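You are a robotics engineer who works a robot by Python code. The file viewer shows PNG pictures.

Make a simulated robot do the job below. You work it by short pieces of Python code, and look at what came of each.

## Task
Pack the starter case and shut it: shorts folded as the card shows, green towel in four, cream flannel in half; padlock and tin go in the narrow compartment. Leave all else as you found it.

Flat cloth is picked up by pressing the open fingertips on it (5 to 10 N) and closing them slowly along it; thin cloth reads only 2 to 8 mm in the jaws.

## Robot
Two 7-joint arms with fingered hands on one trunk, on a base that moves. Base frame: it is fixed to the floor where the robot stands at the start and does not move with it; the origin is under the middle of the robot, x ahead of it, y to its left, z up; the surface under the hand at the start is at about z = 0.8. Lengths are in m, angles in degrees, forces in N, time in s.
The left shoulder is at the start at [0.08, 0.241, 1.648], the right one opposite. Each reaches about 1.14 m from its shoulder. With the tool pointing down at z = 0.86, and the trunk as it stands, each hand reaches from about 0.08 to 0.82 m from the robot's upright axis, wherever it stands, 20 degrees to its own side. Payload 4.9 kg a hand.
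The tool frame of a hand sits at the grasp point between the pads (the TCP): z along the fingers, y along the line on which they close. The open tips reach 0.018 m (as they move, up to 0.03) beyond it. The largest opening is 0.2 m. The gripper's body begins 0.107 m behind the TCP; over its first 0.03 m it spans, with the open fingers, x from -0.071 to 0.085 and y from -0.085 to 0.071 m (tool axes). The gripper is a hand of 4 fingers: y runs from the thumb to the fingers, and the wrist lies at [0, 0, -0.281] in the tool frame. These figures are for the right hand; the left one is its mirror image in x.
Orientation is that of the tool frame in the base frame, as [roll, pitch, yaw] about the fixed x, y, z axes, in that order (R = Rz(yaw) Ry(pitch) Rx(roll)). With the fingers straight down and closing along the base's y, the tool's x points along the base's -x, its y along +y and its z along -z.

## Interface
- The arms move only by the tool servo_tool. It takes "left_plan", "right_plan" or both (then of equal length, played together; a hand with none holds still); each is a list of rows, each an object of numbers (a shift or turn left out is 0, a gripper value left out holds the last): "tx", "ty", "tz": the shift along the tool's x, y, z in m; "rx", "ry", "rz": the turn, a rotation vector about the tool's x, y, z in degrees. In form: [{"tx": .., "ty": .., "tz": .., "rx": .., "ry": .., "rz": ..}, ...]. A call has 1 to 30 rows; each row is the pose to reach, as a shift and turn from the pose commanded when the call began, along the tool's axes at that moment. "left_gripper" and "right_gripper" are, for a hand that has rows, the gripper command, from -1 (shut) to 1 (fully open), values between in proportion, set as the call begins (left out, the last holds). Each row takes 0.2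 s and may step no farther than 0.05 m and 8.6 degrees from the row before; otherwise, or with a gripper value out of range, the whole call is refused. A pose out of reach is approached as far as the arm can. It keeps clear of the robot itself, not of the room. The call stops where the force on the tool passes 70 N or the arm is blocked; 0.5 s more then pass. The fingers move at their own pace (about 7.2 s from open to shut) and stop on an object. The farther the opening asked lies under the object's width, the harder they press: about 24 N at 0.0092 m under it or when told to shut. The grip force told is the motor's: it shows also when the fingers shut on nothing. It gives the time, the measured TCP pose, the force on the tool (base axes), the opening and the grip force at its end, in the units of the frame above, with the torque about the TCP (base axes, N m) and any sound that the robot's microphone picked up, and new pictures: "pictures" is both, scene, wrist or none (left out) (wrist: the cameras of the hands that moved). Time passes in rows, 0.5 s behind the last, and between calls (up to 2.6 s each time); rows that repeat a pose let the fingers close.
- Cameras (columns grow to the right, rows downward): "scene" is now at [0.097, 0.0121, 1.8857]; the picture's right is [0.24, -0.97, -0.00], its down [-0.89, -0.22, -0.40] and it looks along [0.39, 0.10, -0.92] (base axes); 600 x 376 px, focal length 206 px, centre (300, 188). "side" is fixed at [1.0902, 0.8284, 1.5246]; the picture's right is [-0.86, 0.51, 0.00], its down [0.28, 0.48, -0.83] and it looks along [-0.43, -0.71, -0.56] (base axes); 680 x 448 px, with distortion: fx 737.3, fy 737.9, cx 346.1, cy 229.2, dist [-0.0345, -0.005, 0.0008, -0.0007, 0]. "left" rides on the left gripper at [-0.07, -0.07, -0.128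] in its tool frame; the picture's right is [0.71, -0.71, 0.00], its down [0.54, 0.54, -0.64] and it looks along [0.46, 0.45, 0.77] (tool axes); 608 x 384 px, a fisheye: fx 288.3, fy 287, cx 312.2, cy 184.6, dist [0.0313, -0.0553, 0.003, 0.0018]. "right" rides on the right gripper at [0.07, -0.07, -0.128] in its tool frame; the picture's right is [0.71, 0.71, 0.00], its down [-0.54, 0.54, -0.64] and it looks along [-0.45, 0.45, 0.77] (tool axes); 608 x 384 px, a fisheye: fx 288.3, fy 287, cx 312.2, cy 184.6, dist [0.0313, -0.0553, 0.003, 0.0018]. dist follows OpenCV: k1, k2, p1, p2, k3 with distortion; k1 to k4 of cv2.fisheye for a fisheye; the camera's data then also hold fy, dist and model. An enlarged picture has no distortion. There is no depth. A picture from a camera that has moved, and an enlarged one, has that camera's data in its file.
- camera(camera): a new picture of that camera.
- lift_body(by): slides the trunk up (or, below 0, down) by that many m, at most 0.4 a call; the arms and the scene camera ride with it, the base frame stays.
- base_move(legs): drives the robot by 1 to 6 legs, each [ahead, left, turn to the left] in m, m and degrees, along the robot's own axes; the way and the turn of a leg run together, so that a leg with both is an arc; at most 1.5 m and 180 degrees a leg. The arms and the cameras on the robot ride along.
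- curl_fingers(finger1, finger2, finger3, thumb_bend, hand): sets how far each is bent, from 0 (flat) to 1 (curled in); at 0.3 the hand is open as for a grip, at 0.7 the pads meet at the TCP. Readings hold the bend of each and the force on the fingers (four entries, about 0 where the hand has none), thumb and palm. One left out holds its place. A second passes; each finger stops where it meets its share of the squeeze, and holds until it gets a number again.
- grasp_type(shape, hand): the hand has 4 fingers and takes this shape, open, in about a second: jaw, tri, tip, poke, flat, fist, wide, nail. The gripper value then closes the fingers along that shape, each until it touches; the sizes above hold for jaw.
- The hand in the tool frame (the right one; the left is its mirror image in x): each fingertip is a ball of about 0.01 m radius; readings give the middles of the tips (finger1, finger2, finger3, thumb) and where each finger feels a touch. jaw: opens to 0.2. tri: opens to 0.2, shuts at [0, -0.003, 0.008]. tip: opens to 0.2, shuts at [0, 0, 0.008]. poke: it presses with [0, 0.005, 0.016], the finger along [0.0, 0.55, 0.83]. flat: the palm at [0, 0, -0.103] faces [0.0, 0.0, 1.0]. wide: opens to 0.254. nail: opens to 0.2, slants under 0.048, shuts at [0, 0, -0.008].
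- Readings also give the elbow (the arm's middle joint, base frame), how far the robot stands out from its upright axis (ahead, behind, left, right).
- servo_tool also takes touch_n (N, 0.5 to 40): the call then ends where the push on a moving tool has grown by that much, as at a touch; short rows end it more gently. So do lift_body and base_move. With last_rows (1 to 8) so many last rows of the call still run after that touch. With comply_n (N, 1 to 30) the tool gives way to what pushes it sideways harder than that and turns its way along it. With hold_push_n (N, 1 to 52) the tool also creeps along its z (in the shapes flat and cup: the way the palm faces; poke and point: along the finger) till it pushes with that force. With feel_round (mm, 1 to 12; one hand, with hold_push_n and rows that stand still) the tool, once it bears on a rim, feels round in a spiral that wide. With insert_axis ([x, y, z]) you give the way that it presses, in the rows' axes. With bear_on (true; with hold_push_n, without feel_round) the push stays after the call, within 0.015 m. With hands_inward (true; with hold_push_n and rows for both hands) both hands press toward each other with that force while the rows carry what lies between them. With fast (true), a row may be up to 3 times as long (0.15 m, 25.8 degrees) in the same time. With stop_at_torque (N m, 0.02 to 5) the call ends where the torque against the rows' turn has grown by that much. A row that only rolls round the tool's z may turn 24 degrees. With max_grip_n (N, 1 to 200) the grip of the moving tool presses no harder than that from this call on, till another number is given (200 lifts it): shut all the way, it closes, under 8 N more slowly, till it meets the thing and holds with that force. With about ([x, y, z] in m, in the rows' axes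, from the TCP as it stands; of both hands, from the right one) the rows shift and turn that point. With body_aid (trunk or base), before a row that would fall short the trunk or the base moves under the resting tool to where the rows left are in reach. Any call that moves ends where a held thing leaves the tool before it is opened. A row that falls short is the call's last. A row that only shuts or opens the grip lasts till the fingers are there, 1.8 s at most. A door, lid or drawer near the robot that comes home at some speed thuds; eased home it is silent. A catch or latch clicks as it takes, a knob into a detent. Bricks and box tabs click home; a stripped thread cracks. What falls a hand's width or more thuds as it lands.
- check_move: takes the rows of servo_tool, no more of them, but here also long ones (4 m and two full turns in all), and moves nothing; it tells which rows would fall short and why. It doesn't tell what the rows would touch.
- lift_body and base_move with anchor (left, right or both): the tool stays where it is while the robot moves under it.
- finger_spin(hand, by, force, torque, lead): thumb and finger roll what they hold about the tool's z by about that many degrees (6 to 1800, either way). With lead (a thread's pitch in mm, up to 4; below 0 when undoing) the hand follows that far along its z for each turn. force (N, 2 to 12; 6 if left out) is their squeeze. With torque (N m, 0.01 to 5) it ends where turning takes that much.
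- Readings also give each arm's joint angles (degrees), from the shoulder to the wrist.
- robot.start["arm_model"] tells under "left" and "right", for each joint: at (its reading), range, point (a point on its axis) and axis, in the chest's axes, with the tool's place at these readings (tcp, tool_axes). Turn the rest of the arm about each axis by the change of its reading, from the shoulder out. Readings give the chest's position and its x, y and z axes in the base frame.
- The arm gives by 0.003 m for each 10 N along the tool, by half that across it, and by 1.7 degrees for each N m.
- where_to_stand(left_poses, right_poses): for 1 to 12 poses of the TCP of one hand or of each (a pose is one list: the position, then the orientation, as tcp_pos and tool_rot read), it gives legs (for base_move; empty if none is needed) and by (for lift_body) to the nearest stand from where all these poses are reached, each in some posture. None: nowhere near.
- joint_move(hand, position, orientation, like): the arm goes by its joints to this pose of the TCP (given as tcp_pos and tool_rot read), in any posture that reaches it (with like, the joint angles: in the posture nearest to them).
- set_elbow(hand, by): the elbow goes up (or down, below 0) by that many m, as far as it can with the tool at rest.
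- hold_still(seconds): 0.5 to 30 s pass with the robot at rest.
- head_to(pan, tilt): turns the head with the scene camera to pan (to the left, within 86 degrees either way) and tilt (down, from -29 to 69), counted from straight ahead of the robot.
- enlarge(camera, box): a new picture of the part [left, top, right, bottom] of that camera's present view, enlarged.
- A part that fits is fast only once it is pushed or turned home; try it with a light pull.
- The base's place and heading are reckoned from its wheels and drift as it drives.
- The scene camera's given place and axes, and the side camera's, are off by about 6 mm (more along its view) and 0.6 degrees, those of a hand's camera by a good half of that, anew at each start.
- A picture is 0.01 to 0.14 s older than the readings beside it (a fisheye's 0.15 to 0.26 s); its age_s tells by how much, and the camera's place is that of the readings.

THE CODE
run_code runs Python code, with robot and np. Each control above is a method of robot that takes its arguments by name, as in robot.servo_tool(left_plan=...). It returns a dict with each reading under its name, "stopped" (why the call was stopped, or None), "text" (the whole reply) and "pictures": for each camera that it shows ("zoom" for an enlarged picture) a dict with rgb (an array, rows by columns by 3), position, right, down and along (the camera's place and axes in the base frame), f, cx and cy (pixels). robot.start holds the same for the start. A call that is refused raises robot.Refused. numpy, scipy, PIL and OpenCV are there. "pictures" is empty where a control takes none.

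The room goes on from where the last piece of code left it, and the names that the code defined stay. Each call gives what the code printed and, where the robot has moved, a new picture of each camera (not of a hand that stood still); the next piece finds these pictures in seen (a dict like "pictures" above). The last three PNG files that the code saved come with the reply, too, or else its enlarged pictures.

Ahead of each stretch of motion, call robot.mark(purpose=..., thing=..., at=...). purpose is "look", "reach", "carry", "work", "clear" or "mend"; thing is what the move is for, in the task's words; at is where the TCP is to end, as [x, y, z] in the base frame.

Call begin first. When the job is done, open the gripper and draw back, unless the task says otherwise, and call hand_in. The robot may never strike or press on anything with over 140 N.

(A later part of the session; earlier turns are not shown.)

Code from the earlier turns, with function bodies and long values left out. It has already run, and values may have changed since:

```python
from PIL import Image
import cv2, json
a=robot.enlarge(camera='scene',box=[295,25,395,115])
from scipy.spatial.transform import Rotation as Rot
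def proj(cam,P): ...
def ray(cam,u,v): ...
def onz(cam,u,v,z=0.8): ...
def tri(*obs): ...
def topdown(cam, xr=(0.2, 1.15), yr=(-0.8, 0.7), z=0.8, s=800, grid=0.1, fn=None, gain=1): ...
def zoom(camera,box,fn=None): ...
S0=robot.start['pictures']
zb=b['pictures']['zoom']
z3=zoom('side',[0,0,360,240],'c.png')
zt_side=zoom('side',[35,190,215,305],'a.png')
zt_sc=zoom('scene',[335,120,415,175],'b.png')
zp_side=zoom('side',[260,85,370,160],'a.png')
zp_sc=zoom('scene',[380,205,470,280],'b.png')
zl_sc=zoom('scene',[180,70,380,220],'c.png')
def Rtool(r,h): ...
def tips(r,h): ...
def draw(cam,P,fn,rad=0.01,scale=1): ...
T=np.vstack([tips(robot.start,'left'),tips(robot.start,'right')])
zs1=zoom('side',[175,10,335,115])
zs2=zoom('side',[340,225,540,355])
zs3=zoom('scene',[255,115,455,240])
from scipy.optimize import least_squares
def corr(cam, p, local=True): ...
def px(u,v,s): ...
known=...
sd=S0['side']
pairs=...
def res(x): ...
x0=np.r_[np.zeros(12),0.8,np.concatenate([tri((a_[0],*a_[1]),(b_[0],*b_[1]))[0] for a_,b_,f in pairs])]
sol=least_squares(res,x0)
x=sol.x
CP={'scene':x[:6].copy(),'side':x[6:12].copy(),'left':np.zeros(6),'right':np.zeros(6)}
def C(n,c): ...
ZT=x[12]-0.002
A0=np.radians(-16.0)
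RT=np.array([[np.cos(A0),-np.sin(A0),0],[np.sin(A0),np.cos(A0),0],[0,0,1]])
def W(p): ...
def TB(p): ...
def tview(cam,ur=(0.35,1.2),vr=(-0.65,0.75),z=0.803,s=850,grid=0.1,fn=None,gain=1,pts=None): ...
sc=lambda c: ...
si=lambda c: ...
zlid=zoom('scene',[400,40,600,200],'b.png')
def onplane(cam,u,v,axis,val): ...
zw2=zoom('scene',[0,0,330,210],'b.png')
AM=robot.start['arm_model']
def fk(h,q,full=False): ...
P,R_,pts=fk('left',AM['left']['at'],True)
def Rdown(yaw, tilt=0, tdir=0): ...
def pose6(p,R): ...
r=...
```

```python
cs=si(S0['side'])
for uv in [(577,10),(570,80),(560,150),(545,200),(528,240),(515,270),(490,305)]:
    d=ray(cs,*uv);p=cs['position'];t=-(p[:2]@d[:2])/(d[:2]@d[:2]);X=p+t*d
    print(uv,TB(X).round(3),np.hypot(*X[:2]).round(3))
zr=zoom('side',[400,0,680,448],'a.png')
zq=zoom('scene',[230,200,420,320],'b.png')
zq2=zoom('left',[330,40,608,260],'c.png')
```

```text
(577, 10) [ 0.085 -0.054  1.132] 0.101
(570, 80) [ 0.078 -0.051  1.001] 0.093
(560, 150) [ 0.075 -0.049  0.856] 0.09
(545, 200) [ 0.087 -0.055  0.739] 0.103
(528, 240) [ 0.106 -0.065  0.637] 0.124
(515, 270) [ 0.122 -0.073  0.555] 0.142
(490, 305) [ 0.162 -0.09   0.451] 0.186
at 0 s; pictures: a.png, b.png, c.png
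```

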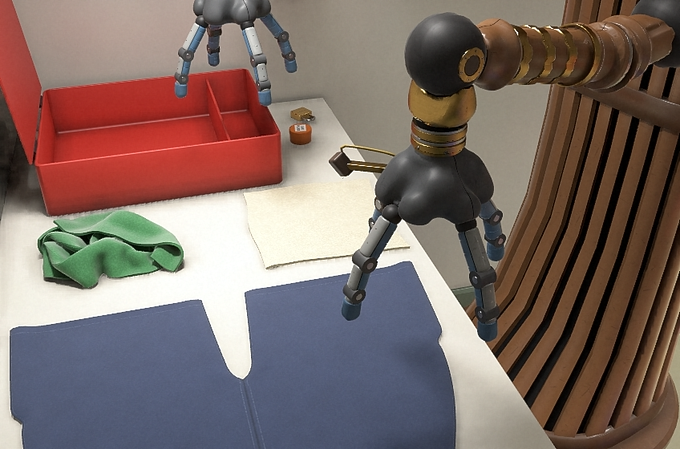

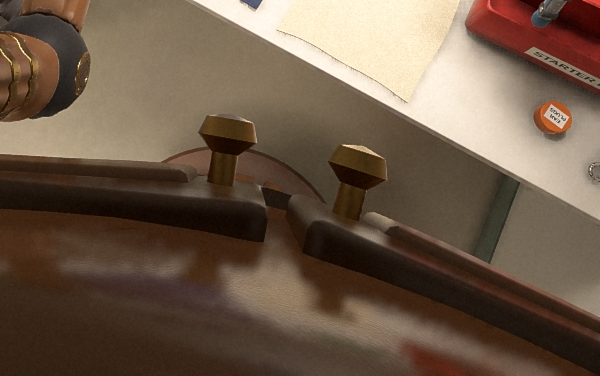

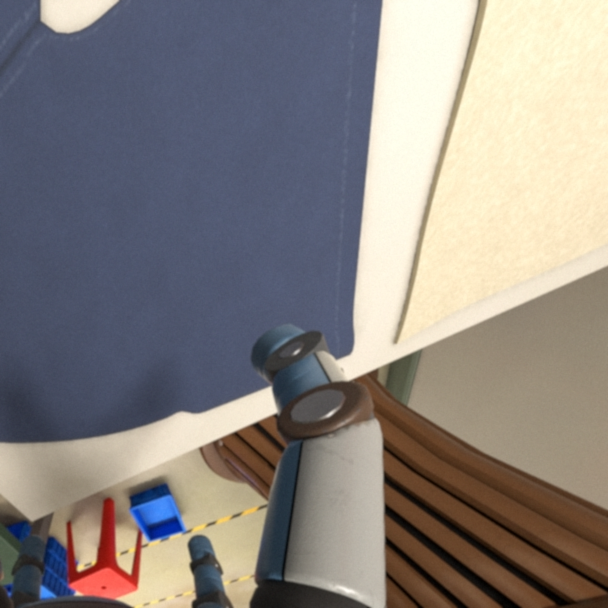

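```python
for nm,uv,z in [('corner floor',(107,72),0),('skirt',(215,118),0),('skirt top',(100,57),0.1),('skirt top2',(222,114),0.1),('left wall floor',(0,160),0),('bin',(388,304),0.1),('bin',(429,330),0.1),('bin',(412,359),0.1),('bin',(368,325),0.1),('green',(283,80),0.8),('green',(152,161),0.8),('green',(360,326),0.8),('blue',(225,282),0.1)]:
    print(nm,TB(onz(sc(zw2),*uv,z=z)).round(3))
print('right wall floor',TB(onz(sc(zq),495,262,0)),TB(onz(sc(zq),517,181,0)))
def ik(h,pb,Rb,chest,q0,w=0.002):
    # pb,Rb in chest axes relative to chest
    lo,hi=np.array(AM[h]['range']).T
    def f(q):
        P,R=fk(h,q);return np.r_[(P-pb)*10,Rot.from_matrix(R@Rb.T).as_rotvec()*3,np.radians(q-q0)*w*10]
    s=least_squares(f,np.clip(q0,lo+2.1,hi-2.1),bounds=(lo+2,hi-2),max_nfev=60)
    P,R=fk(h,s.x);return s.x,np.linalg.norm(P-pb),np.degrees(Rot.from_matrix(R@Rb.T).magnitude())
def chain(h,poses,stand,q0):
    # stand = (u,v,chest z), robot facing +u
    out=[];q=np.array(q0,float)
    for p,R in poses:
        q,e,a=ik(h,np.array(p)-np.array([stand[0]+0.006,stand[1],stand[2]]),R,None,q)
        el=fk(h,q,True)[2][3]+np.array(stand)
        print(h,np.round(p,2),q.round(0),round(e,3),round(a,1),el.round(2))
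    return q
for st in [(0.17,0.41,1.42)]:
    chain('left',[([0.935,0.62,0.82],Rdown(90,10)),([0.75,0.62,1.0],Rdown(90,20)),([0.57,0.62,0.82],Rdown(90,35))],st,AM['left']['at'])
    chain('right',[([1.05,0.2,0.82],Rdown(-90,15)),([0.75,0.2,1.1],Rdown(-90,20)),([0.455,0.2,0.82],Rdown(-90,35))],st,AM['right']['at'])
```

```text
corner floor [1.073 4.584 0.   ]
skirt [1.124 3.397 0.   ]
skirt top [1.112 4.553 0.1  ]
skirt top2 [1.123 3.207 0.1  ]
left wall floor [0.083 4.395 0.   ]
bin [0.503 1.223 0.1  ]
bin [0.487 0.935 0.1  ]
bin [0.312 0.915 0.1  ]
bin [0.351 1.237 0.1  ]
green [1.013 1.895 0.8  ]
green [0.387 1.996 0.8  ]
green [0.235 0.786 0.8  ]
blue [0.161 2.113 0.1  ]
right wall floor [ 0.38229696 -0.61321081  0.        ] [ 0.60507588 -0.59402054  0.        ]
left [0.94 0.62 0.82] [-28.  29.  38.  79. -16. -93. 170.] 0.0 0.0 [0.47 0.56 1.05]
left [0.75 0.62 1.  ] [ -72.   25.   79.  131.  -23. -113.  157.] 0.0 0.0 [0.34 0.48 1.02]
left [0.57 0.62 0.82] [-102.   58.  145.  135.   -4.  -66.  119.] 0.028 4.9 [0.19 0.29 1.16]
right [1.05 0.2  0.82] [  26.   70. -104.   56.   70.  -55.   39.] 0.0 0.0 [0.63 0.02 1.26]
right [0.75 0.2  1.1 ] [ 59.  87. -98. 135.  63. -82.  78.] 0.0 0.0 [ 0.51 -0.19  1.39]
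right [0.46 0.2  0.82] [  57.   61. -145.  142.   10.  -98.  104.] 0.081 14.3 [ 0.47 -0.13  1.18]
at 0 s; pictures: none, as the robot has not moved
```

```python
zl=zoom('left',[150,140,350,310],'a.png')
zq3=zoom('scene',[170,140,290,260],'b.png')
for st in [(0.2,0.33,1.45),(0.1,0.33,1.45)]:
  print(st)
  for yaw in (-90,90):
    chain('left',[([0.92,0.60,0.82],Rdown(yaw,0)),([0.75,0.60,0.98],Rdown(yaw,15)),([0.585,0.60,0.82],Rdown(yaw,30))],st,AM['left']['at'])
    chain('right',[([1.04,0.205,0.82],Rdown(yaw,0)),([0.75,0.2,1.05],Rdown(yaw,15)),([0.465,0.2,0.82],Rdown(yaw,30))],st,AM['right']['at'])
```

```text
(0.2, 0.33, 1.45)
left [0.92 0.6  0.82] [  10.   25.  -12.   76.    5. -101.    1.] 0.0 0.0 [0.5  0.6  1.06]
left [0.75 0.6  0.98] [  17.    1.  -14.  130.    1. -113.   -3.] 0.009 2.4 [0.32 0.58 1.  ]
left [0.58 0.6  0.82] [ 15. -39.  -3. 133.   6. -65. -15.] 0.0 0.0 [0.04 0.5  1.08]
right [1.04 0.2  0.82] [   9.   69. -105.   35.   89.  -64.   29.] 0.0 0.0 [0.69 0.06 1.28]
right [0.75 0.2  1.05] [  48.   78. -104.  131.   57.  -87.   85.] 0.0 0.0 [ 0.59 -0.21  1.35]
right [0.46 0.2  0.82] [  24.   57. -145.  134.   16. -105.  132.] 0.054 9.2 [ 0.61 -0.03  1.18]
left [0.92 0.6  0.82] [ -13.   26.   24.   76.  -10. -100.  170.] 0.0 0.0 [0.51 0.54 1.07]
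left [0.75 0.6  0.98] [ -73.   23.   90.  129.  -20. -113.  150.] 0.0 0.0 [0.37 0.42 1.04]
left [0.58 0.6  0.82] [-80.  57. 145. 132.  -4. -77. 101.] 0.029 5.1 [0.36 0.23 1.18]
right [1.04 0.2  0.82] [   9.   69. -105.   35.   90.  -64. -151.] 0.0 0.0 [0.69 0.06 1.28]
right [0.75 0.2  1.05] [  48.   78. -104.  131.   57.  -86.  -95.] 0.0 0.0 [ 0.59 -0.21  1.35]
right [0.46 0.2  0.82] [  24.   57. -145.  134.   16. -105.  -48.] 0.054 9.2 [ 0.61 -0.03  1.18]
(0.1, 0.33, 1.45)
left [0.92 0.6  0.82] [  7.  42. -11.  48.   7. -90.   1.] 0.0 0.0 [0.5  0.6  1.14]
left [0.75 0.6  0.98] [  26.   15.  -26.  114.    7. -113.    4.] 0.0 0.0 [0.32 0.62 1.03]
left [0.58 0.6  0.82] [ 23. -25. -11. 125.   2. -71. -14.] 0.0 0.0 [0.04 0.5  1.03]
right [1.04 0.2  0.82] [ -2.  67. -95.  11.  90. -60.  14.] 0.043 6.6 [0.58 0.15 1.28]
right [0.75 0.2  1.05] [ 44.  77. -99. 116.  61. -83.  74.] 0.0 0.0 [ 0.51 -0.18  1.35]
right [0.46 0.2  0.82] [  53.   56. -145.  131.    3.  -89.  104.] 0.021 3.8 [ 0.41 -0.18  1.18]
left [0.92 0.6  0.82] [ -9.  43.  25.  48. -17. -89. 170.] 0.0 0.0 [0.51 0.54 1.15]
left [0.75 0.6  0.98] [ -25.   16.   33.  114.   -7. -113.  168.] 0.0 0.0 [0.33 0.53 1.03]
left [0.58 0.6  0.82] [ 14. -25.  -5. 125.   3. -71. 170.] 0.0 0.0 [0.03 0.53 1.03]
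right [1.04 0.2  0.82] [  -2.   68. -101.   11.   96.  -60. -166.] 0.043 6.6 [0.58 0.15 1.28]
right [0.75 0.2  1.05] [  43.   82. -102.  116.   63.  -80. -103.] 0.0 0.0 [ 0.52 -0.18  1.38]
right [0.46 0.2  0.82] [  53.   56. -145.  131.    3.  -89.  -76.] 0.021 3.8 [ 0.41 -0.18  1.18]
at 0 s; pictures: a.png, b.png
```

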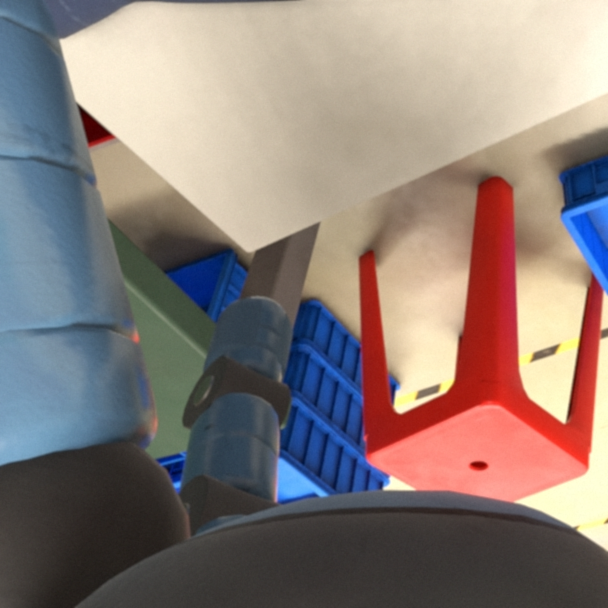

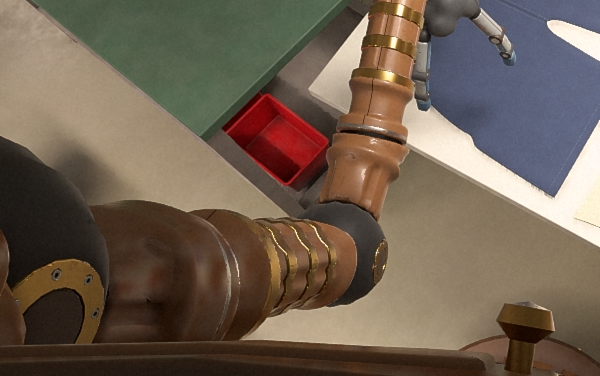

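```python
L0=S0['left']
for nm,uv,z in [('stool leg',(309,188),0),('stool leg',(260,216),0),('stool leg',(347,226),0),('blue bin',(338,180),0),('blue bin',(380,170),0),('blue bin',(398,228),0.15),('blue bin',(358,238),0.15),('crates',(243,236),0.0),('base ring',(420,130),0.05),('base ring',(445,165),0.05)]:
    print(nm,TB(onz(L0,*uv,z=z)).round(3))
for z in (0,0.2,0.4):
    print(z,TB(onz(zl,318,225,z)).round(3),TB(onz(zl,255,255,z)).round(3),TB(onz(sc(zq3),290,215,z)).round(3),TB(onz(sc(zq3),208,140,z)).round(3))
tview(L0,ur=(-1.2,1.0),vr=(-0.6,2.0),z=0.0,s=380,grid=0.2,fn='a.png')
```

```text
stool leg [-0.225  0.863  0.   ]
stool leg [-0.273  1.209  0.   ]
stool leg [-0.588  0.814  0.   ]
blue bin [-0.249  0.711  0.   ]
blue bin [-0.293  0.5    0.   ]
blue bin [-0.58  0.53  0.15]
blue bin [-0.545  0.745  0.15 ]
crates [-0.369  1.411  0.   ]
base ring [-0.131  0.254  0.05 ]
base ring [-0.381  0.19   0.05 ]
0 [-0.149  1.246  0.   ] [-0.155  1.422  0.   ] [0.243 0.942 0.   ] [0.314 1.324 0.   ]
0.2 [-0.013  1.091  0.2  ] [-0.018  1.235  0.2  ] [0.227 0.846 0.2  ] [0.29  1.187 0.2  ]
0.4 [0.123 0.936 0.4  ] [0.119 1.049 0.4  ] [0.212 0.75  0.4  ] [0.267 1.051 0.4  ]
at 0 s; pictures: a.png
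```

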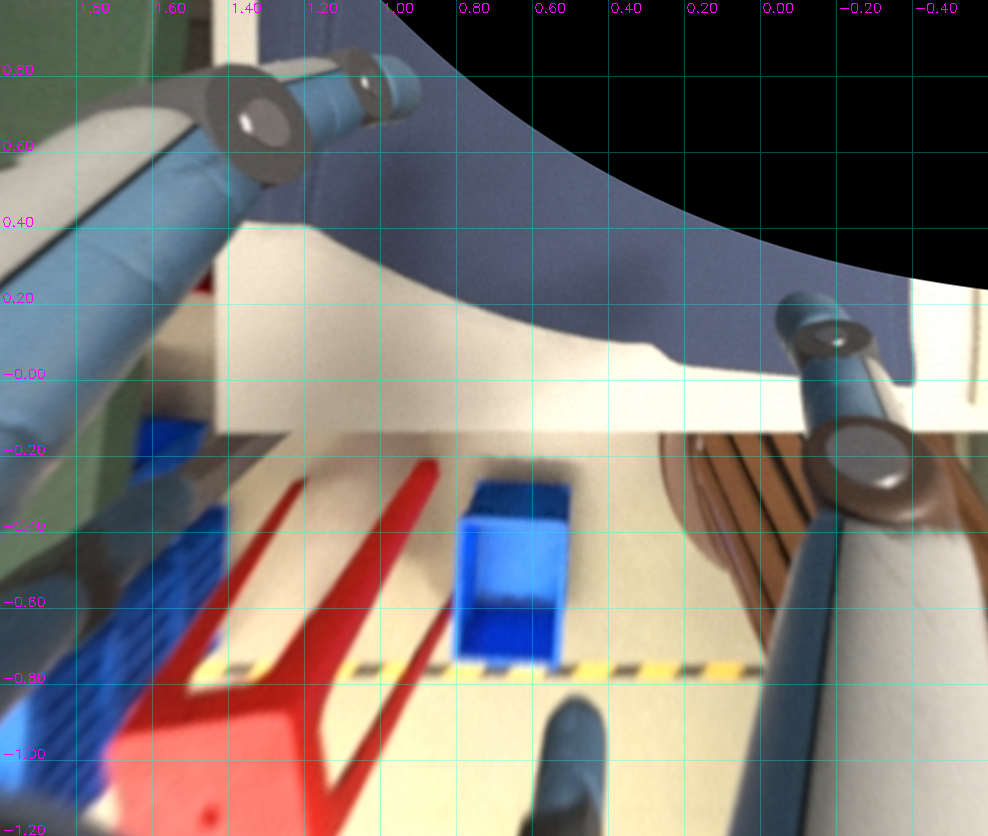

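```python
FR={'R':RT.copy(),'t':np.zeros(3)}   # table frame -> odometry frame
def W(p): return np.asarray(p,float)@FR['R'].T+FR['t']
def TB(p): return (np.asarray(p,float)-FR['t'])@FR['R']
def tc(n,c):
    c=corr(c,CP[n]);R,t=(RT,np.zeros(3)) if n=='side' else (FR['R'],FR['t'])
    c['position']=(c['position']-t)@R
    for k in ('right','down','along'): c[k]=c[k]@R
    return c
def tview(cam,ur=(0.35,1.2),vr=(-0.65,0.75),z=0.803,s=850,grid=0.1,fn=None,gain=1,pts=None):
    H=int((ur[1]-ur[0])*s);Wd=int((vr[1]-vr[0])*s)
    X,Y=np.meshgrid(ur[1]-np.arange(H)/s,vr[1]-np.arange(Wd)/s,indexing='ij')
    uv=proj(cam,np.stack([X,Y,np.full_like(X,z)],-1)).astype(np.float32)
    im=cv2.remap(cam['rgb'],uv[...,0],uv[...,1],cv2.INTER_CUBIC)
    im=np.clip(im.astype(float)*gain,0,255).astype(np.uint8)
    if grid:
        ov=im.copy()
        xs=np.arange(np.ceil(ur[0]/grid-1e-6)*grid,ur[1],grid);ys=np.arange(np.ceil(vr[0]/grid-1e-6)*grid,vr[1],grid)
        for x in xs:
            r=int(round((ur[1]-x)*s));cv2.line(ov,(0,r),(Wd,r),(0,255,255),1)
        for y in ys:
            c=int(round((vr[1]-y)*s));cv2.line(ov,(c,0),(c,H),(0,255,255),1)
        im=cv2.addWeighted(im,0.75,ov,0.25,0)
        for x in xs:
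            r=int(round((ur[1]-x)*s));cv2.putText(im,'%.2f'%x,(2,r-2),0,0.45,(255,0,255),1)
        for y in ys:
            c=int(round((vr[1]-y)*s));cv2.putText(im,'%.2f'%y,(c+2,12),0,0.45,(255,0,255),1)
    if pts is not None:
        for p in pts: cv2.circle(im,(int((vr[1]-p[1])*s),int((ur[1]-p[0])*s)),4,(255,255,0),1)
    if fn: Image.fromarray(im).save(fn)
    return im
def zt(n,box,fn=None): return tc(n,zoom(n,box,fn))
def zat(n,lo,hi,fn=None):
    # enlarge around a table-frame box
    c=tc(n,robot.camera(camera=n)['pictures'][n]);H,Wd=c['rgb'].shape[:2]
    uv=proj(c,np.array([[a,b,d] for a in (lo[0],hi[0]) for b in (lo[1],hi[1]) for d in (lo[2],hi[2])]))
    uv=uv[uv[:,0]>-5000]
    return zt(n,[max(0,uv[:,0].min()),max(0,uv[:,1].min()),min(Wd,uv[:,0].max()),min(H,uv[:,1].max())],fn)
ST={'r':robot.start}
def pose(h,r=None):
    r=r or ST['r'];return TB(r[h+'_tcp_pos']),FR['R'].T@Rtool(r,h)
def ttips(h,r=None): return TB(tips(r or ST['r'],h))
def basepose():
    x,y,a=ST['r']['robot x, y, heading'];return np.r_[TB([x,y,0])[:2],a-np.degrees(np.arctan2(FR['R'][1,0],FR['R'][0,0]))]
def rep(r,hands=('left','right')):
    ST['r']={**ST['r'],**r};r=ST['r']
    print('t',r['t'],'stopped',r.get('stopped'),'base',basepose().round(3),'chest z',r['chest position'][2])
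    for h in hands:
        p,R=pose(h)
        print(' ',h,p.round(4),'z',R[:,2].round(2),'y',R[:,1].round(2),'F',(np.array(r[h+'_contact_force'])@FR['R']).round(1),'open',r[h+'_opening'],'grip',r[h+'_gripper_force'],'ff',r[h+'_finger forces'],'q',np.round(r[h+'_joint angles']).astype(int).tolist(),'elb',TB(r[h+'_elbow']).round(2))
    for l in r.get('text','').split('\n'):
        if not l.startswith(('left_','right_','t:','trunk travel','robot x','stands out','chest ','head pan')): print('  >',l)
    return r
def mark(purpose,thing,at): robot.mark(purpose=purpose,thing=thing,at=[round(float(a),3) for a in W(at)])
def drive(u,v,hd,**kw):
    b=basepose();a=np.radians(b[2]);d=np.array([u,v])-b[:2];th=np.radians(hd-b[2])
    c,s=np.cos(a+th/2),np.sin(a+th/2);k=1/np.sinc(th/2/np.pi)
    return rep(robot.base_move(legs=[[float(k*(c*d[0]+s*d[1])),float(k*(-s*d[0]+c*d[1])),float(hd-b[2])]],**kw))
T0={'zb':tc('scene',zb),'zp':tc('scene',zp_sc),'zlid':tc('scene',zlid),'card':tc('scene',a['pictures']['zoom']),'zl':tc('scene',zl_sc),'zt':tc('scene',zt_sc)}
mark('reach','shorts',[1.04,0.205,0.83])
r=drive(0.21,0.33,0)
r=rep(robot.lift_body(by=-0.2,anchor='both'))
```

```text
t 3.0 stopped None base [0.202 0.326 0.5  ] chest z 1.6477
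  left [0.8199 0.6046 0.9841] z [-0.  0. -1.] y [-0.01  1.    0.  ] F [ 0.6 -1.   0.2] open 0.1999 grip 0.2 ff [0.0, 0.0, 0.2, 0.0, 0.1, 0.0] q [-1, 11, 5, 92, -1, -103, 86] elb [0.4  0.57 1.22]
  right [ 0.7853 -0.0162  1.0278] z [-0. -0. -1.] y [-0.01  1.    0.  ] F [ 1.3 -1.1 -0.8] open 0.1999 grip 0.0 ff [0.0, 0.0, 0.1, 0.0, 0.0, 0.0] q [59, 79, -125, 101, 69, -59, -38] elb [ 0.54 -0.27  1.54]
t 4.9 stopped None base [0.202 0.326 0.5  ] chest z 1.5679
  left [0.8192 0.604  0.9854] z [-0.  0. -1.] y [-0.  1.  0.] F [ 0.1  0.2 -0.7] open 0.1999 grip 0.1 ff [0.0, 0.1, 0.1, 0.1, 0.1, 0.0] q [-1, 13, 5, 100, -1, -113, 85] elb [0.42 0.57 1.14]
  right [ 0.7845 -0.017   1.0283] z [-0.  0. -1.] y [-0.01  1.    0.  ] F [ 1.2 -0.1 -0.6] open 0.1999 grip 0.1 ff [0.0, 0.0, 0.1, 0.0, 0.0, 0.0] q [61, 85, -121, 109, 74, -63, -37] elb [ 0.53 -0.28  1.51]
  > left hand out of reach, approached as far as the arm can: row 1
at 5 s; pictures: scene, right, left, side
```

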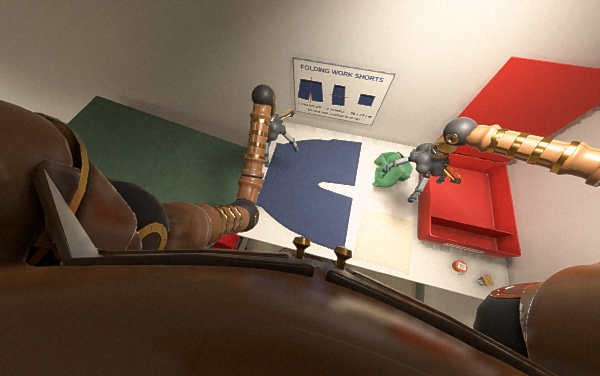

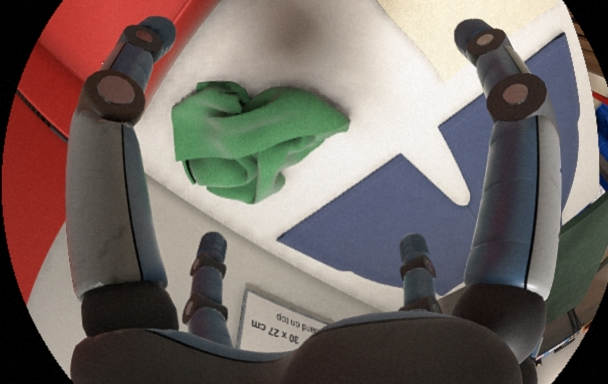

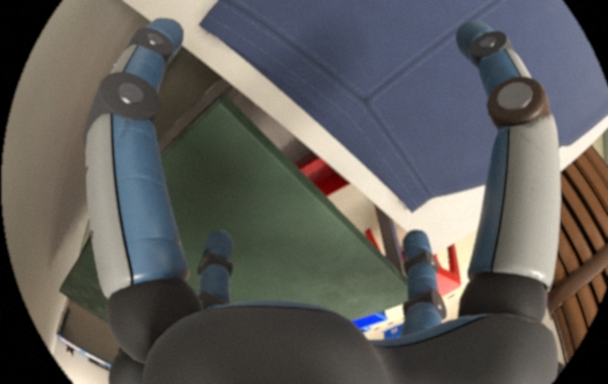

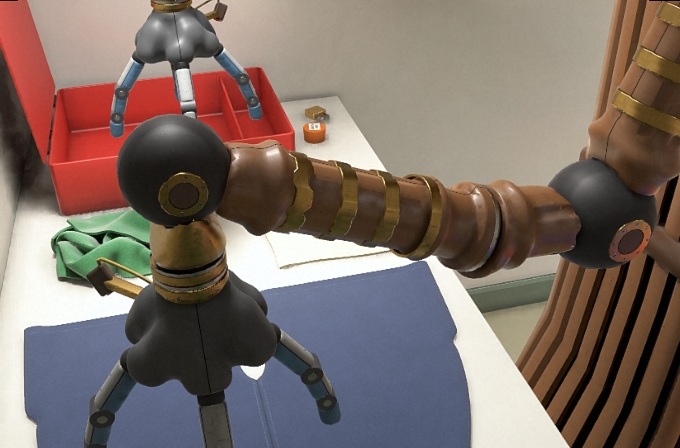

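```python
z1=zt('scene',[235,110,525,292]);tview(z1,fn='a.png')
zc=zt('scene',[285,50,405,130],'b.png')
ztw=zt('scene',[360,140,420,195],'c.png')
```

```text
at 5 s; pictures: a.png, b.png, c.png
```

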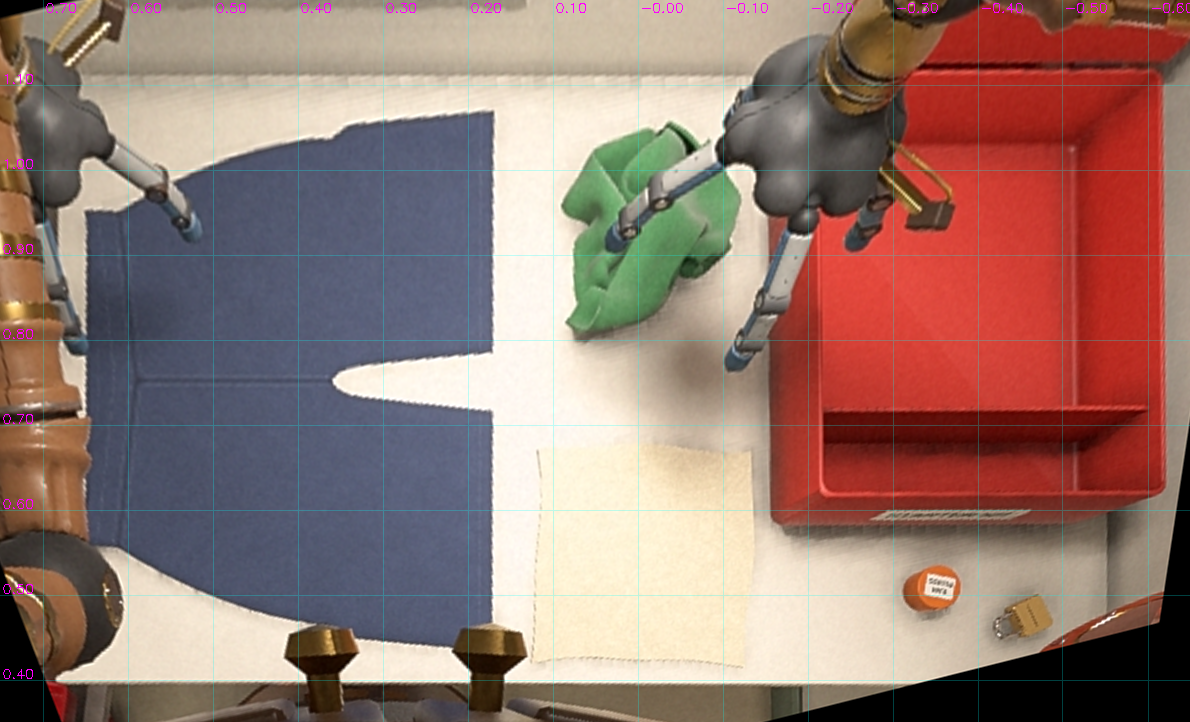

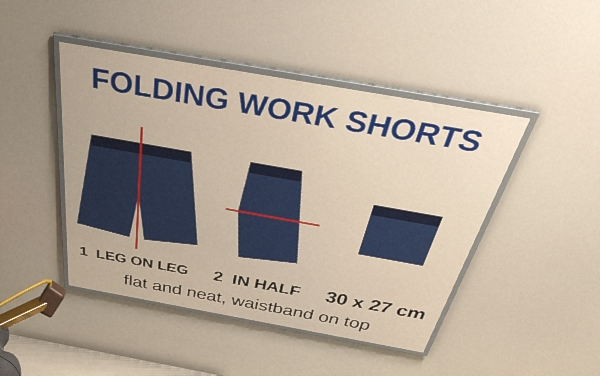

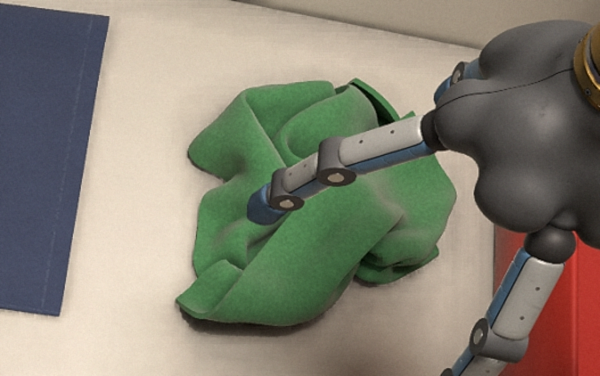

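```python
for p0,p1 in [((146,37),(59,40)),((469,148),(531,118)),((391,345),(423,351)),((142,243),(69,285))]:
    print(tri((T0['card'],*p0),(zc,*p1)))
from scipy.spatial.transform import Slerp
from scipy.interpolate import PchipInterpolator
def cmdpose(h):
    return pose(h)
def rows_of(h,poses,start=None):
    p0,R0=start or cmdpose(h);out=[]
    for p,R in poses:
        t=R0.T@(np.asarray(p)-p0);rv=np.degrees(Rot.from_matrix(R0.T@R).as_rotvec())
        out.append(dict(zip(('tx','ty','tz','rx','ry','rz'),[round(float(a),5) for a in np.r_[t,rv]])))
    return out
def path(h,wps,n,ease=True,smooth=True):
    # wps: list of (p,R or None[,time fraction]); from the present pose
    p0,R0=cmdpose(h);P=[p0];Rs=[R0]
    for w in wps: P.append(np.array(w[0],float));Rs.append(Rs[-1] if w[1] is None else w[1])
    P=np.array(P);Rr=Rot.from_matrix(np.array(Rs))
    if len(wps[0])>2: s=np.r_[0,[w[2] for w in wps]]
    else:
        d=np.maximum(np.linalg.norm(np.diff(P,axis=0),axis=1)/0.05,np.degrees((Rr[:-1].inv()*Rr[1:]).magnitude())/8.6)+1e-6
        s=np.r_[0,np.cumsum(d)]/d.sum()
    t=np.arange(1,n+1)/n
    if ease: t=0.6*t+0.4*(0.5-0.5*np.cos(np.pi*t))
    t=np.clip(t,0,s[-1])
    Pp=PchipInterpolator(s,P)(t) if smooth else np.stack([np.interp(t,s,P[:,i]) for i in range(3)],1)
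    return list(zip(Pp,Slerp(s,Rr)(t).as_matrix()))
def okstep(h,ps,lim,alim):
    prev=cmdpose(h)
    for p,R in ps:
        if np.linalg.norm(p-prev[0])>lim or np.degrees(Rot.from_matrix(prev[1].T@R).magnitude())>alim: return False
        prev=(p,R)
    return True
def plan(step=0.045,astep=8.3,nmin=1,ease=True,smooth=True,**hw):
    for n in range(nmin,200):
        ps={h:path(h,w,n,ease,smooth) for h,w in hw.items()}
        if all(okstep(h,ps[h],step,astep) for h in ps): return ps
def chk(ps):
    n=len(next(iter(ps.values())));idx=sorted(set(np.linspace(0,n-1,min(n,30)).round().astype(int)))
    r=robot.check_move(**{h+'_plan':rows_of(h,[p[i] for i in idx]) for h,p in ps.items()});print(n,'rows:',r['text']);return r
def grip(o): return float(np.clip(o/0.1-1,-1,1))
def run(ps,hold=0,**kw):
    ps={h:list(p)+[p[-1]]*hold for h,p in ps.items()}
    n=len(next(iter(ps.values())));k=int(np.ceil(n/30));b=np.linspace(0,n,k+1).round().astype(int);st={h:None for h in ps}
    for i in range(k):
        r=robot.servo_tool(**{h+'_plan':rows_of(h,p[b[i]:b[i+1]],st[h]) for h,p in ps.items()},**kw)
        st={h:p[b[i+1]-1] for h,p in ps.items()}
        if r['stopped'] or 'out of reach' in r['text']: break
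    return rep(r,tuple(ps))
ps=plan(left=[([0.925,0.595,0.965],Rdown(-90))],right=[([0.99,0.205,0.975],Rdown(-90))])
chk(ps);
```

```text
(array([1.117 , 0.5754, 1.2051]), [0.0016, 0.0016])
(array([1.1165, 0.1531, 1.2061]), [0.0005, 0.0005])
(array([1.1147, 0.1537, 0.9057]), [0.0016, 0.0016])
(array([1.117 , 0.5738, 0.9038]), [0.0, 0.0])
14 rows: every row is in reach
left fingertips at the last pose, as now bent (base frame): [[1.023, 0.213, 0.957], [1.159, 0.288, 0.957], [1.083, 0.424, 0.957], [0.947, 0.349, 0.957]]
right fingertips at the last pose, as now bent (base frame): [[1.038, 0.031, 0.967], [1.112, -0.104, 0.967], [0.978, -0.179, 0.967], [0.902, -0.044, 0.967]]
at 5 s; pictures: scene, side
```

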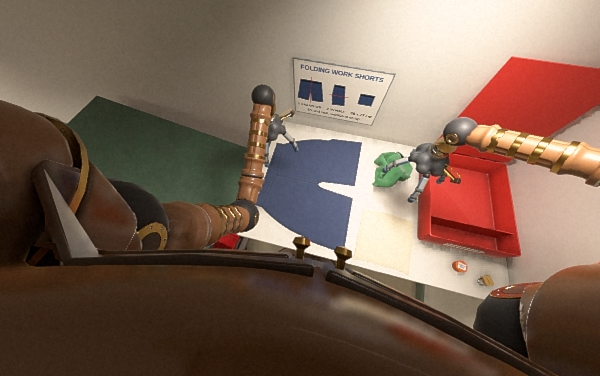

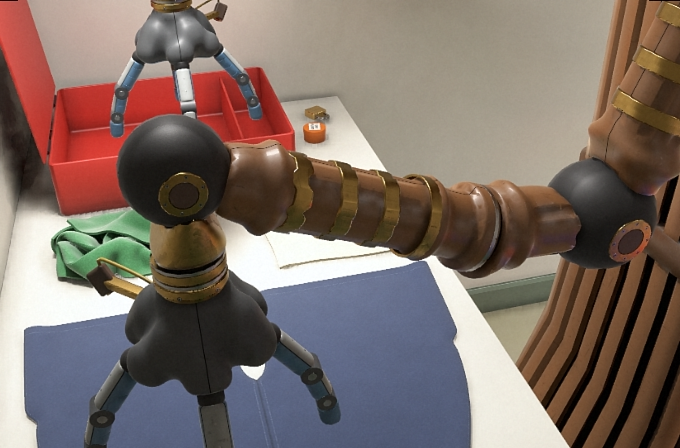

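```python
mark('reach','shorts',[1.035,0.205,0.83])
r=robot.grasp_type(shape='tip',hand='right');r=rep(robot.grasp_type(shape='tip',hand='left'))
print(r['left_fingertips'],r['right_fingertips'])
ps=plan(nmin=22,left=[([0.925,0.595,0.965],Rdown(-75))],right=[([0.90,0.15,1.0],Rdown(-55),0.6),([0.98,0.205,0.975],Rdown(-75),1)])
r=run(ps,left_gripper=grip(0.045),right_gripper=grip(0.045))
print(r['left_fingertips'],r['right_fingertips'],r['right_bend'])
```

```text
t 6.7 stopped None base [0.202 0.326 0.5  ] chest z 1.5679
  left [0.8193 0.6039 0.9849] z [-0.  0. -1.] y [-0.  1.  0.] F [ 0.1  0.1 -0.5] open 0.1999 grip 0.0 ff [0.0, 0.0, 0.0, 0.0, 0.0, 0.1] q [-1, 13, 5, 100, -1, -113, 85] elb [0.42 0.57 1.14]
  right [ 0.7846 -0.017   1.0278] z [-0.  0. -1.] y [-0.01  1.    0.  ] F [ 1.  -0.  -0.5] open 0.1997 grip 0.0 ff [0.0, 0.1, 0.1, 0.0, 0.1, 0.0] q [61, 85, -121, 109, 74, -63, -37] elb [ 0.53 -0.28  1.51]
[[-0.1432, -0.0003, -0.0121], [-0.0007, 0.11, 0.0084], [0.1438, 0.0004, -0.0112], [0.0006, -0.1098, 0.008]] [[0.1466, -0.0004, -0.0128], [0.0, 0.109, 0.0085], [-0.1458, -0.0005, -0.0129], [0.0003, -0.1097, 0.0079]]
t 12.0 stopped None base [0.202 0.326 0.5  ] chest z 1.5673
  left [0.9242 0.5965 0.9647] z [ 0. -0. -1.] y [0.97 0.26 0.  ] F [ 1.3 -0.3  0.1] open 0.0458 grip 0.1 ff [0.0, 0.0, 0.1, 0.1, 0.0, 0.0] q [7, 26, -7, 80, 3, -105, 15] elb [0.51 0.59 1.18]
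  right [0.9791 0.2065 0.976 ] z [-0.  0. -1.] y [ 0.97  0.26 -0.  ] F [-0.2 -0.7  0.2] open 0.0451 grip 0.1 ff [0.0, 0.1, 0.0, 0.1, 0.0, 0.0] q [25, 70, -103, 66, 76, -70, 32] elb [ 0.68 -0.05  1.41]
  > left joints allow a turn about the tool's z of: [220.0, -170.0]
  > right joints allow a turn about the tool's z of: [150.0, -200.0]
[[-0.1454, 0.0008, -0.0136], [-0.0001, 0.0318, 0.0079], [0.1467, 0.0005, -0.0133], [-0.0004, -0.0329, 0.0074]] [[0.1466, -0.0004, -0.0128], [-0.0005, 0.0319, 0.008], [-0.1458, -0.0005, -0.0129], [-0.0001, -0.0324, 0.0072]] [0.0, 0.61, 0.0, 0.61]
at 12 s; pictures: scene, right, left, side
```

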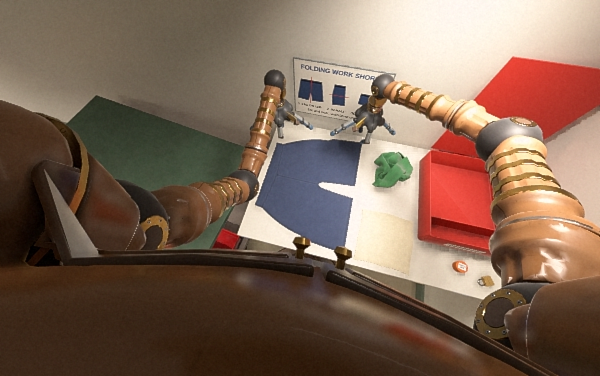

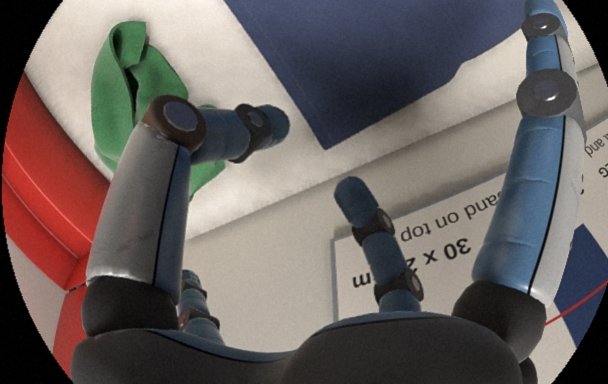

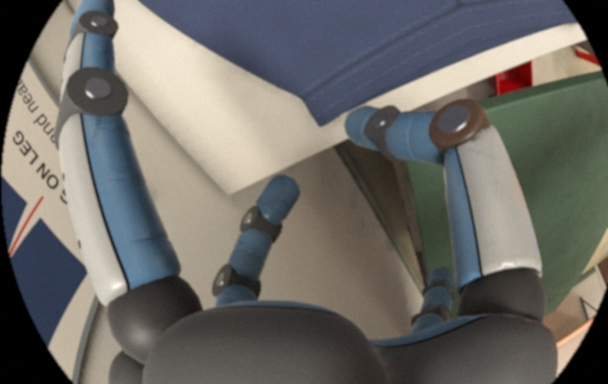

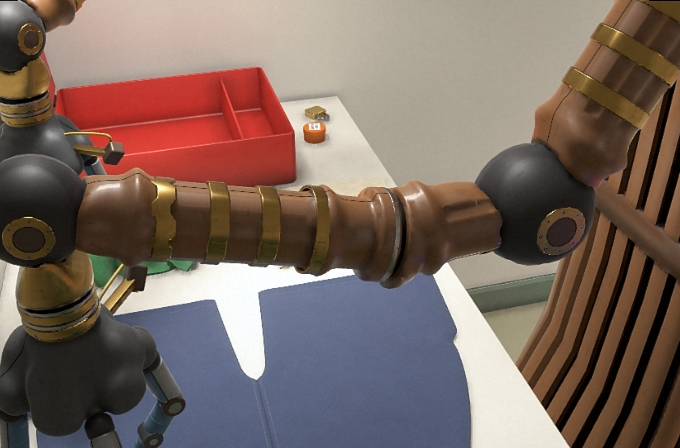

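```python
cr=tc('right',seen['right']);cl=tc('left',seen['left'])
print('hem corner',onz(cr,327,149,0.804),'waist corner',onz(cl,321,124,0.804),'table corner',onz(cl,232,193,0.8))
print('card corner',tri((cr,337,246),(zc,423,351)))
zt('side',[0,280,260,448],'a.png')
ztw=zt('scene',[362,143,422,195],'b.png')
zt('scene',[260,60,410,160],'c.png');
```

```text
hem corner [1.07103426 0.17634127 0.804     ] waist corner [0.94186187 0.64876719 0.804     ] table corner [1.10173033 0.68227525 0.8       ]
card corner (array([1.1132, 0.157 , 0.915 ]), [0.0044, 0.0044])
at 12 s; pictures: a.png, b.png, c.png
```

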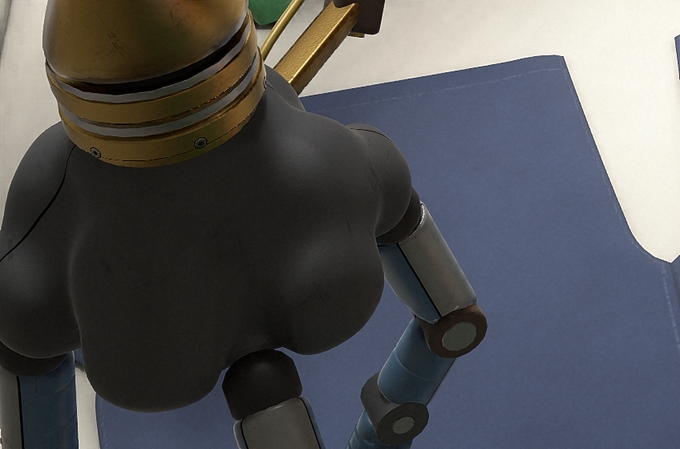

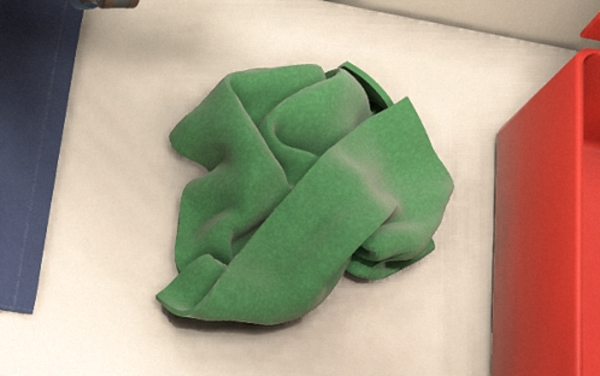

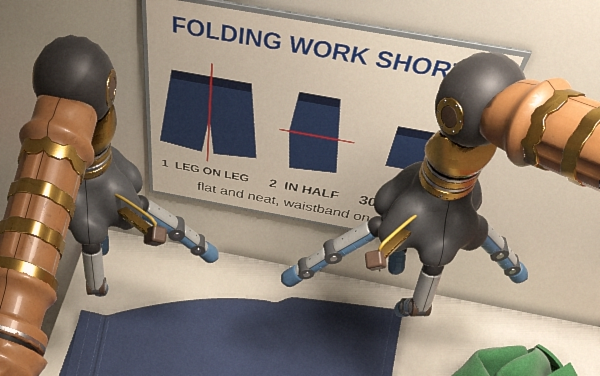

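```python
r=rep(robot.lift_body(by=-0.105))
ps=plan(step=0.02,left=[([0.918,0.595,0.829],Rdown(-75))],right=[([1.025,0.205,0.852],Rdown(-75),0.65),([1.031,0.205,0.829],Rdown(-75),1)])
chk(ps)
r=run(ps)
still=lambda n:[{'tx':0.0}]*n
r=rep(robot.servo_tool(left_plan=still(6),right_plan=still(6),hold_push_n=7))
```

```text
t 13.9 stopped None base [0.202 0.326 0.5  ] chest z 1.4631
  left [0.9238 0.596  0.8611] z [ 0.  0. -1.] y [0.97 0.26 0.  ] F [1.1 0.3 0.1] open 0.0458 grip 0.1 ff [0.0, 0.1, 0.0, 0.0, 0.0, 0.1] q [7, 26, -8, 80, 4, -105, 15] elb [0.51 0.6  1.08]
  right [0.9785 0.2063 0.8716] z [-0.  0. -1.] y [ 0.97  0.26 -0.  ] F [ 0.3 -1.4 -0.3] open 0.0451 grip 0.0 ff [0.0, 0.0, 0.0, 0.0, 0.0, 0.1] q [25, 70, -103, 66, 76, -70, 32] elb [ 0.68 -0.05  1.3 ]
5 rows: every row is in reach
left fingertips at the last pose, as now bent (base frame): [[1.044, 0.173, 0.841], [1.079, 0.319, 0.82], [1.049, 0.465, 0.841], [1.014, 0.32, 0.82]]
right fingertips at the last pose, as now bent (base frame): [[1.051, 0.059, 0.841], [1.08, -0.088, 0.82], [1.045, -0.233, 0.842], [1.016, -0.087, 0.82]]
t 15.3 stopped None base [0.202 0.326 0.5  ] chest z 1.4631
  left [0.9183 0.5953 0.8281] z [ 0. -0. -1.] y [0.97 0.26 0.  ] F [ 1.  -0.1  0.7] open 0.0458 grip 0.1 ff [0.0, 0.1, 0.0, 0.0, 0.0, 0.0] q [7, 24, -8, 77, 3, -101, 15] elb [0.5  0.59 1.07]
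  right [1.032  0.205  0.8284] z [ 0. -0. -1.] y [0.97 0.26 0.  ] F [ 1.  -0.3 -0.3] open 0.0451 grip 0.2 ff [0.0, 0.1, 0.1, 0.1, 0.1, 0.1] q [14, 66, -98, 43, 78, -67, 19] elb [0.69 0.03 1.28]
  > left joints allow a turn about the tool's z of: [220.0, -170.0]
  > right joints allow a turn about the tool's z of: [150.0, -190.0]
t 17.0 stopped None base [0.202 0.326 0.5  ] chest z 1.4633
  left [0.9179 0.5954 0.8202] z [-0. -0. -1.] y [ 0.97  0.26 -0.  ] F [-0.2  0.1  5.9] open 0.0461 grip 0.0 ff [0.0, 0.1, 0.0, 0.0, 0.0, 0.0] q [7, 24, -8, 76, 3, -100, 15] elb [0.5  0.59 1.07]
  right [1.0322 0.2055 0.8202] z [-0. -0. -1.] y [ 0.97  0.26 -0.  ] F [-0.9  0.3  8.5] open 0.0456 grip 0.0 ff [0.0, 0.0, 0.1, 0.0, 0.1, 0.1] q [13, 66, -98, 40, 79, -67, 17] elb [0.69 0.04 1.27]
  > left joints allow a turn about the tool's z of: [220.0, -170.0]
  > right joints allow a turn about the tool's z of: [160.0, -180.0]
at 17 s; pictures: scene, right, left, side
```

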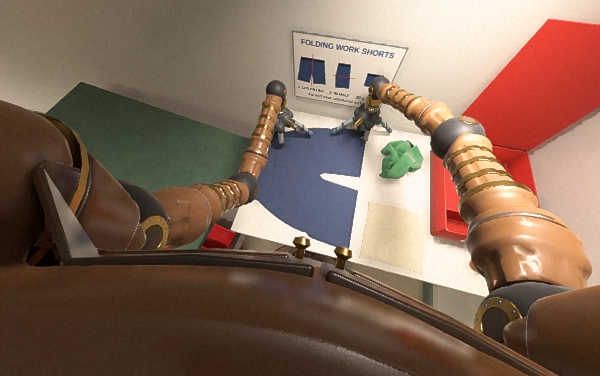

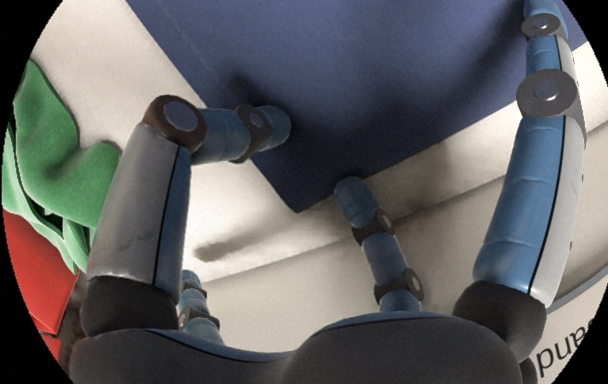

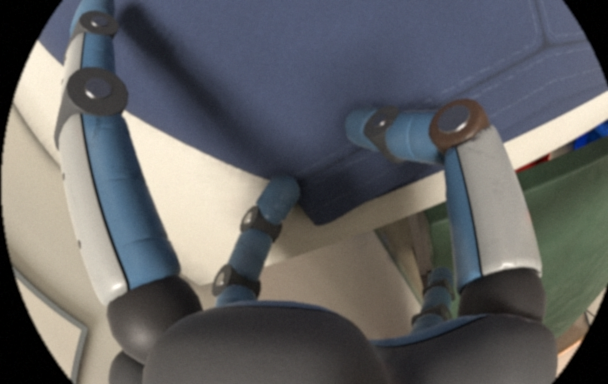

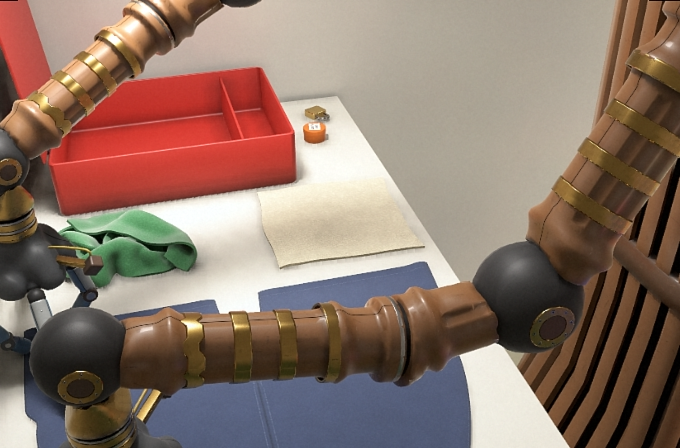

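```python
r=rep(robot.servo_tool(left_plan=still(10),right_plan=still(10),hold_push_n=7,left_gripper=-1,right_gripper=-1))
print(r['left_fingertips'],r['right_fingertips'])
zt('right',[200,60,440,260],'a.png');zt('left',[180,60,420,260],'b.png');
```

```text
t 20.7 stopped None base [0.202 0.326 0.5  ] chest z 1.4632
  left [0.9187 0.5949 0.8219] z [ 0. -0. -1.] y [0.97 0.26 0.  ] F [-0.3 -0.1  6.7] open 0.0 grip 24.0 ff [0.0, 0.0, 0.0, 0.1, 0.0, 0.0] q [7, 24, -8, 76, 3, -100, 15] elb [0.5  0.59 1.07]
  right [1.0318 0.2056 0.819 ] z [ 0. -0. -1.] y [0.97 0.26 0.  ] F [0.  0.9 7.5] open 0.007 grip 23.9 ff [0.0, 0.1, 0.0, 0.0, 0.0, 0.0] q [13, 65, -97, 41, 78, -67, 17] elb [0.69 0.04 1.27]
  > left joints allow a turn about the tool's z of: [220.0, -170.0]
  > right joints allow a turn about the tool's z of: [160.0, -180.0]
[[-0.1164, 0.0002, 0.0063], [-0.0012, 0.01, 0.0099], [0.1157, 0.0002, 0.0064], [0.0001, -0.0107, 0.0091]] [[0.116, -0.0005, 0.0064], [0.0001, 0.0091, 0.0056], [-0.1158, -0.0005, 0.0066], [-0.0004, -0.0101, 0.007]]
at 21 s; pictures: scene, right, left, side, a.png, b.png
```

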